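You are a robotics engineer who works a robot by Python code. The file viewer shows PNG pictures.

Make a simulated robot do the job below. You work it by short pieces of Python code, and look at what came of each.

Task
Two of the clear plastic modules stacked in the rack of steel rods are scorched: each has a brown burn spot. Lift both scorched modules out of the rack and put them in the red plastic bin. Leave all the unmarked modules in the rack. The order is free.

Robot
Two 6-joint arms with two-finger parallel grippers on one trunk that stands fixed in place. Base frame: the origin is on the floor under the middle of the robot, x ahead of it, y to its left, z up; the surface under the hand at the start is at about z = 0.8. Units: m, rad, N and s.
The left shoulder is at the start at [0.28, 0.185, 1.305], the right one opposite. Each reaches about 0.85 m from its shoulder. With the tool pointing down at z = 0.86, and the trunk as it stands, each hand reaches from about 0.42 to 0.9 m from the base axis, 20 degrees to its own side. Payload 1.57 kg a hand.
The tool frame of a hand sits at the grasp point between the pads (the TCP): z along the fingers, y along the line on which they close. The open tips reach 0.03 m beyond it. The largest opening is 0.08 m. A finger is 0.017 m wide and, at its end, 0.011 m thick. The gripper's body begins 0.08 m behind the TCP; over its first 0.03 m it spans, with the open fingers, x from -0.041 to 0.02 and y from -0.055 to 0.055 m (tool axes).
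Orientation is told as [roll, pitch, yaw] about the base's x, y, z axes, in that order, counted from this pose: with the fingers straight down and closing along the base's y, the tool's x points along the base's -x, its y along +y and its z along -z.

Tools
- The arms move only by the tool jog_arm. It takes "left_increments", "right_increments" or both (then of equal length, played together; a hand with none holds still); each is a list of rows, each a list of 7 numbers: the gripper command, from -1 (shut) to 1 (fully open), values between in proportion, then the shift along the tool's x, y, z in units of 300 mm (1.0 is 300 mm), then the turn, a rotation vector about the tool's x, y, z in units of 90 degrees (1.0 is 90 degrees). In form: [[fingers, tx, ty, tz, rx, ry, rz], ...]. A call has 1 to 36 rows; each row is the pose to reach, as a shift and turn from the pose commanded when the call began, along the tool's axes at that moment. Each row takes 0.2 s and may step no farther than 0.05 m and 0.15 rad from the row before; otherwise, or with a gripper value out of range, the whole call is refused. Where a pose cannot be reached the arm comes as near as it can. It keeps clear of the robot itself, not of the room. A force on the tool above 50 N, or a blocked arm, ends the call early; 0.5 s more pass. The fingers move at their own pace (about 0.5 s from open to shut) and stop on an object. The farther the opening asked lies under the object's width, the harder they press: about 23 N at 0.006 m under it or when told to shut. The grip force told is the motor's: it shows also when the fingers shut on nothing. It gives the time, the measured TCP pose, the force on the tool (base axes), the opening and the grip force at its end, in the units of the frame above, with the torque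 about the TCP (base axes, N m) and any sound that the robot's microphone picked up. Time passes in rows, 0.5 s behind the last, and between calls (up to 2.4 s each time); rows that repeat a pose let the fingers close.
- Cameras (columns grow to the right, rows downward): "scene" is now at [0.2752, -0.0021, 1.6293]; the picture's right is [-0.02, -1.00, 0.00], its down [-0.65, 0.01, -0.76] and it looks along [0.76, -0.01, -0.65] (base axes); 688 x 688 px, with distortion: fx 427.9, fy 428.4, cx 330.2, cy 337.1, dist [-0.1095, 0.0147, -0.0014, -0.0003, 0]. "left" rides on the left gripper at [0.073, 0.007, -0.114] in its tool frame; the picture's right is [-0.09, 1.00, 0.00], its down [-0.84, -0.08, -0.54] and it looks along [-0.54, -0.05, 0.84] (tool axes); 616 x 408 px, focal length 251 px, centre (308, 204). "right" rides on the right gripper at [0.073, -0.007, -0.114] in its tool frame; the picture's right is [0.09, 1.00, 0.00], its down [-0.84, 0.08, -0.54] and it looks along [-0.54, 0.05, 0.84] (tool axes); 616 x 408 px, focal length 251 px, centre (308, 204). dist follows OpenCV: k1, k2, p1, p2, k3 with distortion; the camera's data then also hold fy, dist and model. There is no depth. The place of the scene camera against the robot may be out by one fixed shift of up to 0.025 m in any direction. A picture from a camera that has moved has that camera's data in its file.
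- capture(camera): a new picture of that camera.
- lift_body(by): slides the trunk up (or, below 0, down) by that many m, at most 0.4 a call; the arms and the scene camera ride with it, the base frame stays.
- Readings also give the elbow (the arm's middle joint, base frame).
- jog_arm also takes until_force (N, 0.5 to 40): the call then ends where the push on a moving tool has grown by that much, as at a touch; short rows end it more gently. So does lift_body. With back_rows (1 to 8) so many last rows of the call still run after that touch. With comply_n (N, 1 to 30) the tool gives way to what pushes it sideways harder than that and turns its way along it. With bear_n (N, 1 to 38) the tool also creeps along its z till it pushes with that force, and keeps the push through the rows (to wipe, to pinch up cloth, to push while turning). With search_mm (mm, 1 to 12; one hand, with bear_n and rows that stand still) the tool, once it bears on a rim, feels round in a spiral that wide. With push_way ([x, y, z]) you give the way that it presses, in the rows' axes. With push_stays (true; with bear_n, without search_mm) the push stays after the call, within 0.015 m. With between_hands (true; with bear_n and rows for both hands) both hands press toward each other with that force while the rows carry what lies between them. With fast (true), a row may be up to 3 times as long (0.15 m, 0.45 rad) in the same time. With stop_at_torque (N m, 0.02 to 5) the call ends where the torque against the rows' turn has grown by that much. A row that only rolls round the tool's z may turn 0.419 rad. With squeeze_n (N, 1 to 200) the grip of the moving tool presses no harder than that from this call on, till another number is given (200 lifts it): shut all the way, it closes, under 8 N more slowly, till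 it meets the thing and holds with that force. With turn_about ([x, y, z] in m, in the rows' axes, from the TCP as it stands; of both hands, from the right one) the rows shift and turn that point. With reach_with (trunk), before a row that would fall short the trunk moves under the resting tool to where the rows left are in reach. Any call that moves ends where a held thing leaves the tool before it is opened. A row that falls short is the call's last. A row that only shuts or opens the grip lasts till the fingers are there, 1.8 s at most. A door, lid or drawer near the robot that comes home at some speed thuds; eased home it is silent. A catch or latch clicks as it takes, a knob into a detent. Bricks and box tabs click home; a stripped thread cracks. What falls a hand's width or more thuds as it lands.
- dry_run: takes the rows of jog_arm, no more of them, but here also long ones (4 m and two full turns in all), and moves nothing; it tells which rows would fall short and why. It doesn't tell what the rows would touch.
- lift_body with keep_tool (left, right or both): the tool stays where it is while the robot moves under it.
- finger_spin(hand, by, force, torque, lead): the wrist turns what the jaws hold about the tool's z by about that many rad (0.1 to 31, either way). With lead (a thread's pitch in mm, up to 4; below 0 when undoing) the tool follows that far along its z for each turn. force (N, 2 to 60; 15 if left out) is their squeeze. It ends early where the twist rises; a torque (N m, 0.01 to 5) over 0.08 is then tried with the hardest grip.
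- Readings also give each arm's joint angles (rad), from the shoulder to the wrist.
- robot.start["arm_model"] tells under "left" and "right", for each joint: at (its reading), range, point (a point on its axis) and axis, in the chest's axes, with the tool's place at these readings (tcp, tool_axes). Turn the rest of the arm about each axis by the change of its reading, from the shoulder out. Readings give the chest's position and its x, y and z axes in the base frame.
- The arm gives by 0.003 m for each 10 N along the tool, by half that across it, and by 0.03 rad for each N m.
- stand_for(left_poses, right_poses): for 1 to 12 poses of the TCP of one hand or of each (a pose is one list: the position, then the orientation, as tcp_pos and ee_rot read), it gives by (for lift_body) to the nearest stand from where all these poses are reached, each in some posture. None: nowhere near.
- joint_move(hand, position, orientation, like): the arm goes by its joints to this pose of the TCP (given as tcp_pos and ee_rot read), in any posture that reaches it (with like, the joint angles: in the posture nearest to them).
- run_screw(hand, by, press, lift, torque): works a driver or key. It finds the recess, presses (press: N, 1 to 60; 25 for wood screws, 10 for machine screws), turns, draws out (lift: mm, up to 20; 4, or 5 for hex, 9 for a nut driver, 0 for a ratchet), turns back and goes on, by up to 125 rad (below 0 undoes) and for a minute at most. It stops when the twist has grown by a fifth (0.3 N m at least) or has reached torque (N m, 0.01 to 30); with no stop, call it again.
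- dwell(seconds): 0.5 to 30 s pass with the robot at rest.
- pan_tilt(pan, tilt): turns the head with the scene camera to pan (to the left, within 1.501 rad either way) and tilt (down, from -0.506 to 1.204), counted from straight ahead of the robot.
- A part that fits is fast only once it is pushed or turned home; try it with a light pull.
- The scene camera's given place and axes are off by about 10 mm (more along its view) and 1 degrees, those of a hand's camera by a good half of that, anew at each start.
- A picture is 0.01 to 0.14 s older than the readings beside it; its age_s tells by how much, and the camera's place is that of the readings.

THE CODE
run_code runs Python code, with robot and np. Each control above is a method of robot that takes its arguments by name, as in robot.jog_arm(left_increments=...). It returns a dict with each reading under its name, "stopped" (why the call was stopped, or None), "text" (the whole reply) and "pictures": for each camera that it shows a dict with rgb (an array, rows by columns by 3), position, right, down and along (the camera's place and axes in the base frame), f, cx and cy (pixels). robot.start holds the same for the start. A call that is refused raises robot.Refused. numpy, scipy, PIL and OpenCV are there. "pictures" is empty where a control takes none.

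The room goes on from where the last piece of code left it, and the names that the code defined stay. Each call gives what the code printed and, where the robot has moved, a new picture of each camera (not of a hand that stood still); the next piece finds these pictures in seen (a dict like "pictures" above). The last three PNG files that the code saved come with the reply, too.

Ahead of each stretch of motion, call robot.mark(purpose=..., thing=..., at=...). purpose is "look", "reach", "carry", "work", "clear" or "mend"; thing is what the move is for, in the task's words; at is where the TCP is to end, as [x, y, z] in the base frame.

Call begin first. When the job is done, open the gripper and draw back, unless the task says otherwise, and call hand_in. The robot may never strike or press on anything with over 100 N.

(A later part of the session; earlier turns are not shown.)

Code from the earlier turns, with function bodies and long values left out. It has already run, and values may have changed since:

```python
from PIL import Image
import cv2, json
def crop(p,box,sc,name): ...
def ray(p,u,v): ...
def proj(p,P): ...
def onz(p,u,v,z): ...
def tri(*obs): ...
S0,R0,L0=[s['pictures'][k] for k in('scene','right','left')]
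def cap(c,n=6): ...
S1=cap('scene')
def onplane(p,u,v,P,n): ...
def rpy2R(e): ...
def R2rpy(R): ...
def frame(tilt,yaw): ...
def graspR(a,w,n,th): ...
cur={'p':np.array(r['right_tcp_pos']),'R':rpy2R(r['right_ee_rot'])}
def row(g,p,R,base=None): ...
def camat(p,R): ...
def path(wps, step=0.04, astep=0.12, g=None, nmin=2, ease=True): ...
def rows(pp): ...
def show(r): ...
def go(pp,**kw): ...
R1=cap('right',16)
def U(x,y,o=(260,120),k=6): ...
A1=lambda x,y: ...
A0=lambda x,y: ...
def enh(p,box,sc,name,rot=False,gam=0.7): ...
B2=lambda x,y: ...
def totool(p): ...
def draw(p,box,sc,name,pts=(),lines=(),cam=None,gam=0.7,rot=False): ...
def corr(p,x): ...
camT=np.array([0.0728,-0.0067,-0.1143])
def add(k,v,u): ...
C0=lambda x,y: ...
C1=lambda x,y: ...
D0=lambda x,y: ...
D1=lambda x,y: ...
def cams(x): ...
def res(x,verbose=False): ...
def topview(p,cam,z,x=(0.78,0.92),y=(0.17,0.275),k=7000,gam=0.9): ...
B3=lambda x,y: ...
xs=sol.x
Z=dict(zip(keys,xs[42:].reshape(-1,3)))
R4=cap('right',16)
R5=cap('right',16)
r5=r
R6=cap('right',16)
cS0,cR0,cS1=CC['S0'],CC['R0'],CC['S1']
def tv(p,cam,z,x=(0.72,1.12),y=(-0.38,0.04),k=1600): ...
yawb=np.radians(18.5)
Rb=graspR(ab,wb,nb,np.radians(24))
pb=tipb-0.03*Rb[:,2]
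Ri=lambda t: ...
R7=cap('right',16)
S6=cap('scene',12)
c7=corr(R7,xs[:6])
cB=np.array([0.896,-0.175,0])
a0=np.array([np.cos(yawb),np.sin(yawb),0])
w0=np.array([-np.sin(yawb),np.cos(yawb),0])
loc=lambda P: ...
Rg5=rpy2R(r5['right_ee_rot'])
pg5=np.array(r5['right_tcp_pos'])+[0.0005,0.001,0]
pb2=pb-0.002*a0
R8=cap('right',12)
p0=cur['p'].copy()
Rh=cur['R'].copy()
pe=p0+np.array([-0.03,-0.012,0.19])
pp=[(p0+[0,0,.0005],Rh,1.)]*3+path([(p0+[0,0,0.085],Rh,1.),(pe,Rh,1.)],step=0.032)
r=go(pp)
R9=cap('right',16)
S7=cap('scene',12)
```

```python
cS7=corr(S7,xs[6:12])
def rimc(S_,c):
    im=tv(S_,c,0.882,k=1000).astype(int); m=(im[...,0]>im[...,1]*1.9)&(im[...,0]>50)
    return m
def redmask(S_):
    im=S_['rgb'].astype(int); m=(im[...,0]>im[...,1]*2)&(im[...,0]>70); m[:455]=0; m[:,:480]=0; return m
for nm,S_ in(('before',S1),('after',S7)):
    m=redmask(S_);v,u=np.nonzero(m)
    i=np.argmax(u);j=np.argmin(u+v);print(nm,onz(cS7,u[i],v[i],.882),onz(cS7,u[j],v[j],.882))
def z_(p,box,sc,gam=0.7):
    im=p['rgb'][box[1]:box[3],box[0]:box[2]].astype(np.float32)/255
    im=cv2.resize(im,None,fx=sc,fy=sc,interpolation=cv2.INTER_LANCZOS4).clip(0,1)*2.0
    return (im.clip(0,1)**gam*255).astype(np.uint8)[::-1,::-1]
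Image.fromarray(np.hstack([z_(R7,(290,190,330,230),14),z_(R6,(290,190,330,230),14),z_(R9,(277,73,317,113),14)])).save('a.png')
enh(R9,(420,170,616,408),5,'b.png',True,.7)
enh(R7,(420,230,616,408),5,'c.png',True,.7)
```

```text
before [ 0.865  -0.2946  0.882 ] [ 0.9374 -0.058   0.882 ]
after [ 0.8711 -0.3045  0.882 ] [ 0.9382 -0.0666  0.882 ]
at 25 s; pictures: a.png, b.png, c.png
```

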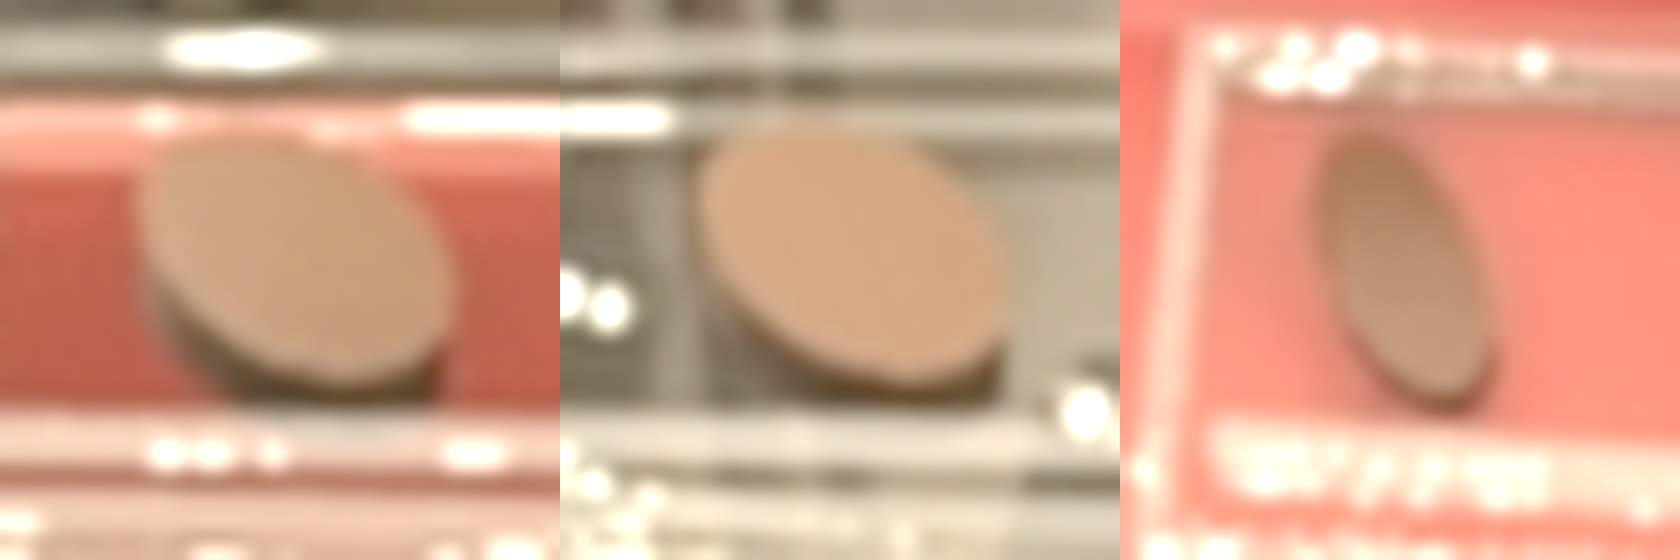

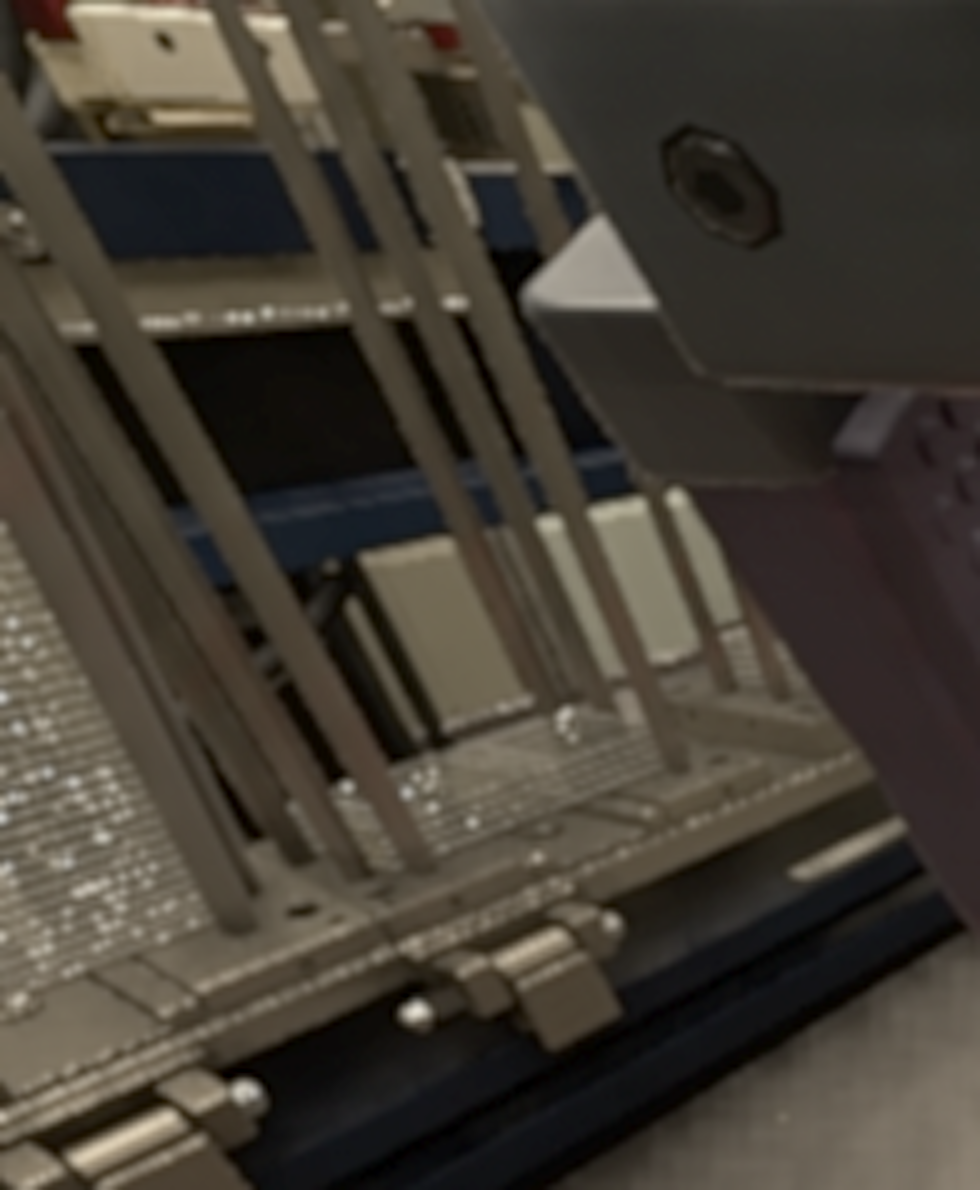

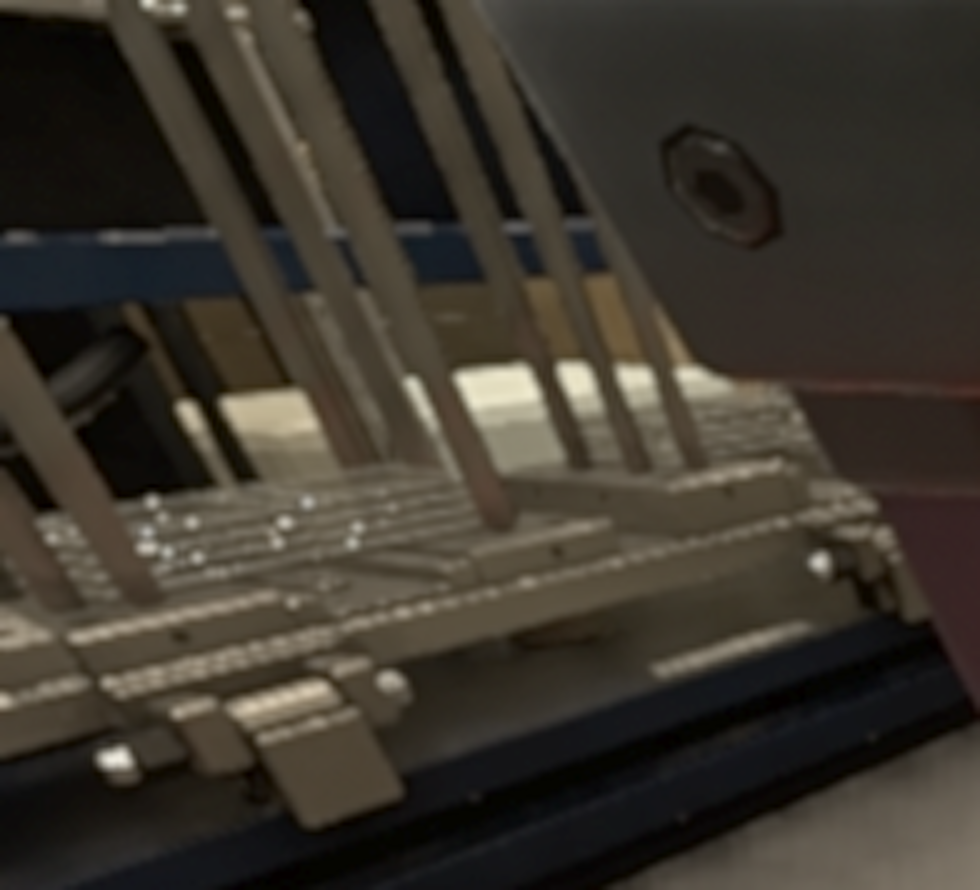

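```python
def up(p,box,sc=16):
    return cv2.resize(p['rgb'][box[1]:box[3],box[0]:box[2]].astype(np.float32),None,fx=sc,fy=sc,interpolation=cv2.INTER_CUBIC)[::-1,::-1]
box=(260,190,340,232)
ims=[]
for nm,p in(('open',R4),('closed',R5),('lifted',R6)):
    im=up(p,box); m=((im[...,0]-im[...,1])>16)&(im[...,0]>85)
    v,u=np.nonzero(m); cu,cv_=u.mean(),v.mean()
    # right edge of the dark crescent, a little under the top spot's lowest-right part
    out=[]
    for dv in(100,115,130):
        L=im[int(cv_+dv)].sum(-1); seg=L[int(cu+110):int(cu+230)]; g=np.gradient(cv2.GaussianBlur(seg[None],(0,0),4)[0]); out.append(round((110+np.argmax(g))/16,2))
    # right ends of the two ribs (top module, lower module)
    ends=[]
    for vv in(372,402):
        row_=int((259.5-vv/6)*0+ (232-(259.5-vv/6)-0.5)*16) 
        if row_<im.shape[0]:
            L=im[row_].sum(-1); seg=L[int(cu+540):int(cu+680)]; g=np.gradient(cv2.GaussianBlur(seg[None],(0,0),4)[0]); ends.append(round((540+np.argmin(g))/16,2))
    print(nm,round(cu/16,2),round(cv_/16,2),'crescent edge',out,'rib ends',ends)
    big=up(p,(260,182,340,232)); M=np.float32([[1,0,450-cu],[0,1,200-cv_]])
    ims.append((cv2.warpAffine(big,M,(1200,560)).clip(0,255)/255)**0.7*255)
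o=np.vstack(ims[:2]).astype(np.uint8).copy()
for x in(300,620,1060): cv2.line(o,(x,0),(x,o.shape[0]),(0,255,0),1)
Image.fromarray(o).save('a.png')
enh(R1,(225,190,295,260),13,'b.png',True,.8)
crop(S0,(185,265,245,375),9,'c.png')
```

```text
open 32.18 19.59 crescent edge [np.float64(12.0), np.float64(11.88), np.float64(11.56)] rib ends [np.float64(38.69), np.float64(38.25)]
closed 31.16 19.26 crescent edge [np.float64(7.69), np.float64(11.06), np.float64(11.0)] rib ends [np.float64(39.12), np.float64(37.75)]
lifted 31.34 19.32 crescent edge [np.float64(10.94), np.float64(10.81), np.float64(10.75)] rib ends [np.float64(38.19), np.float64(37.5)]
at 25 s; pictures: a.png, b.png, c.png
```

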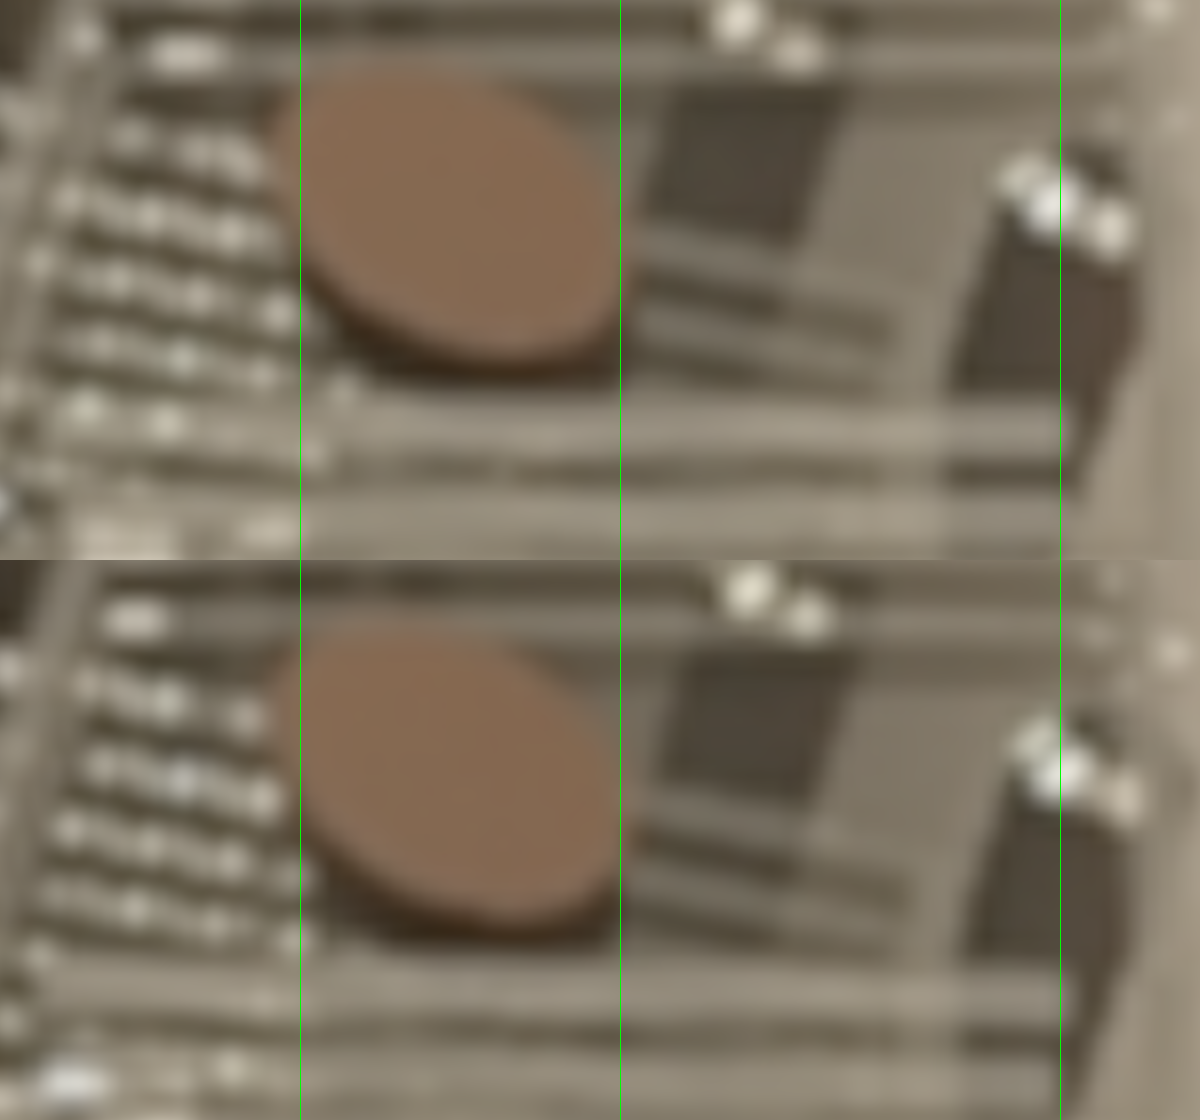

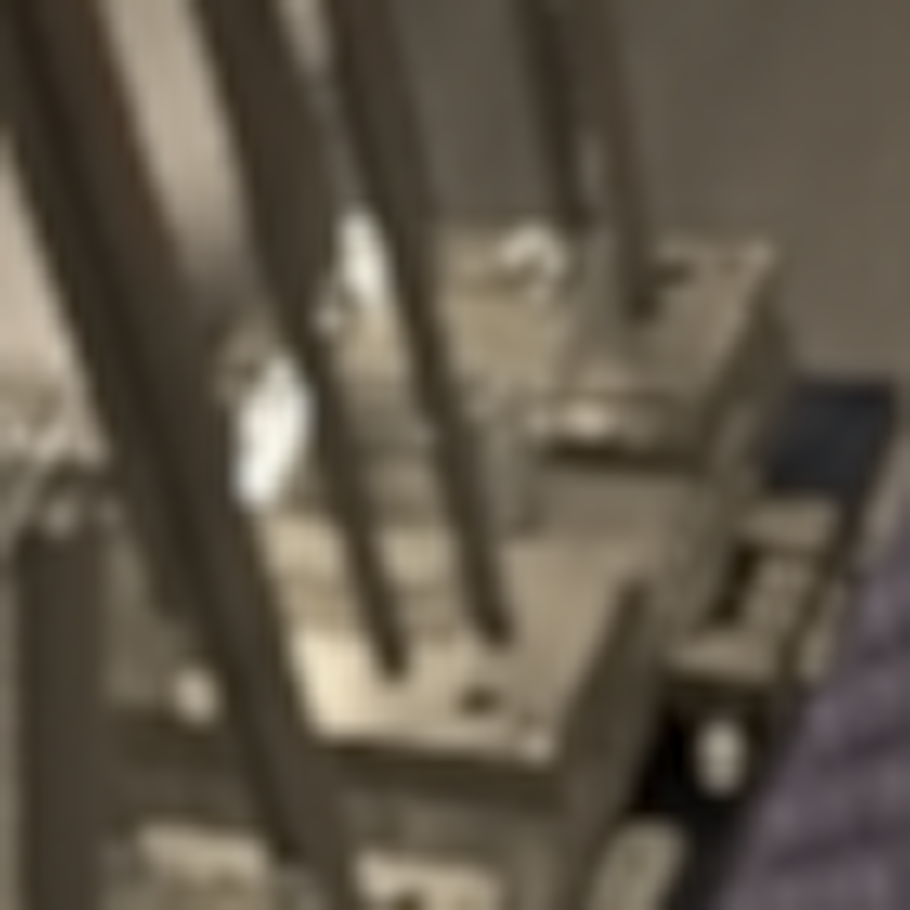

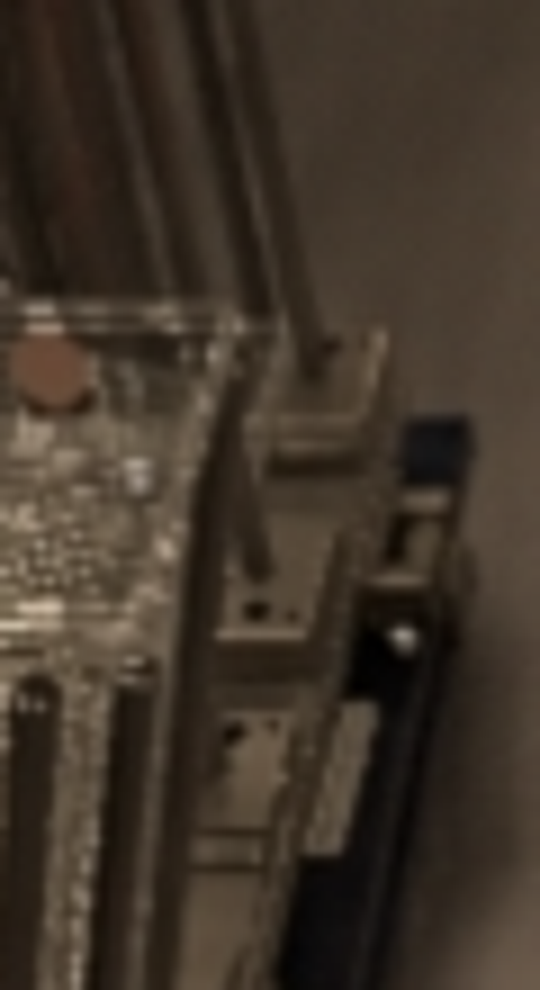

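Request:
hand_in()

```text
Handed in.
```

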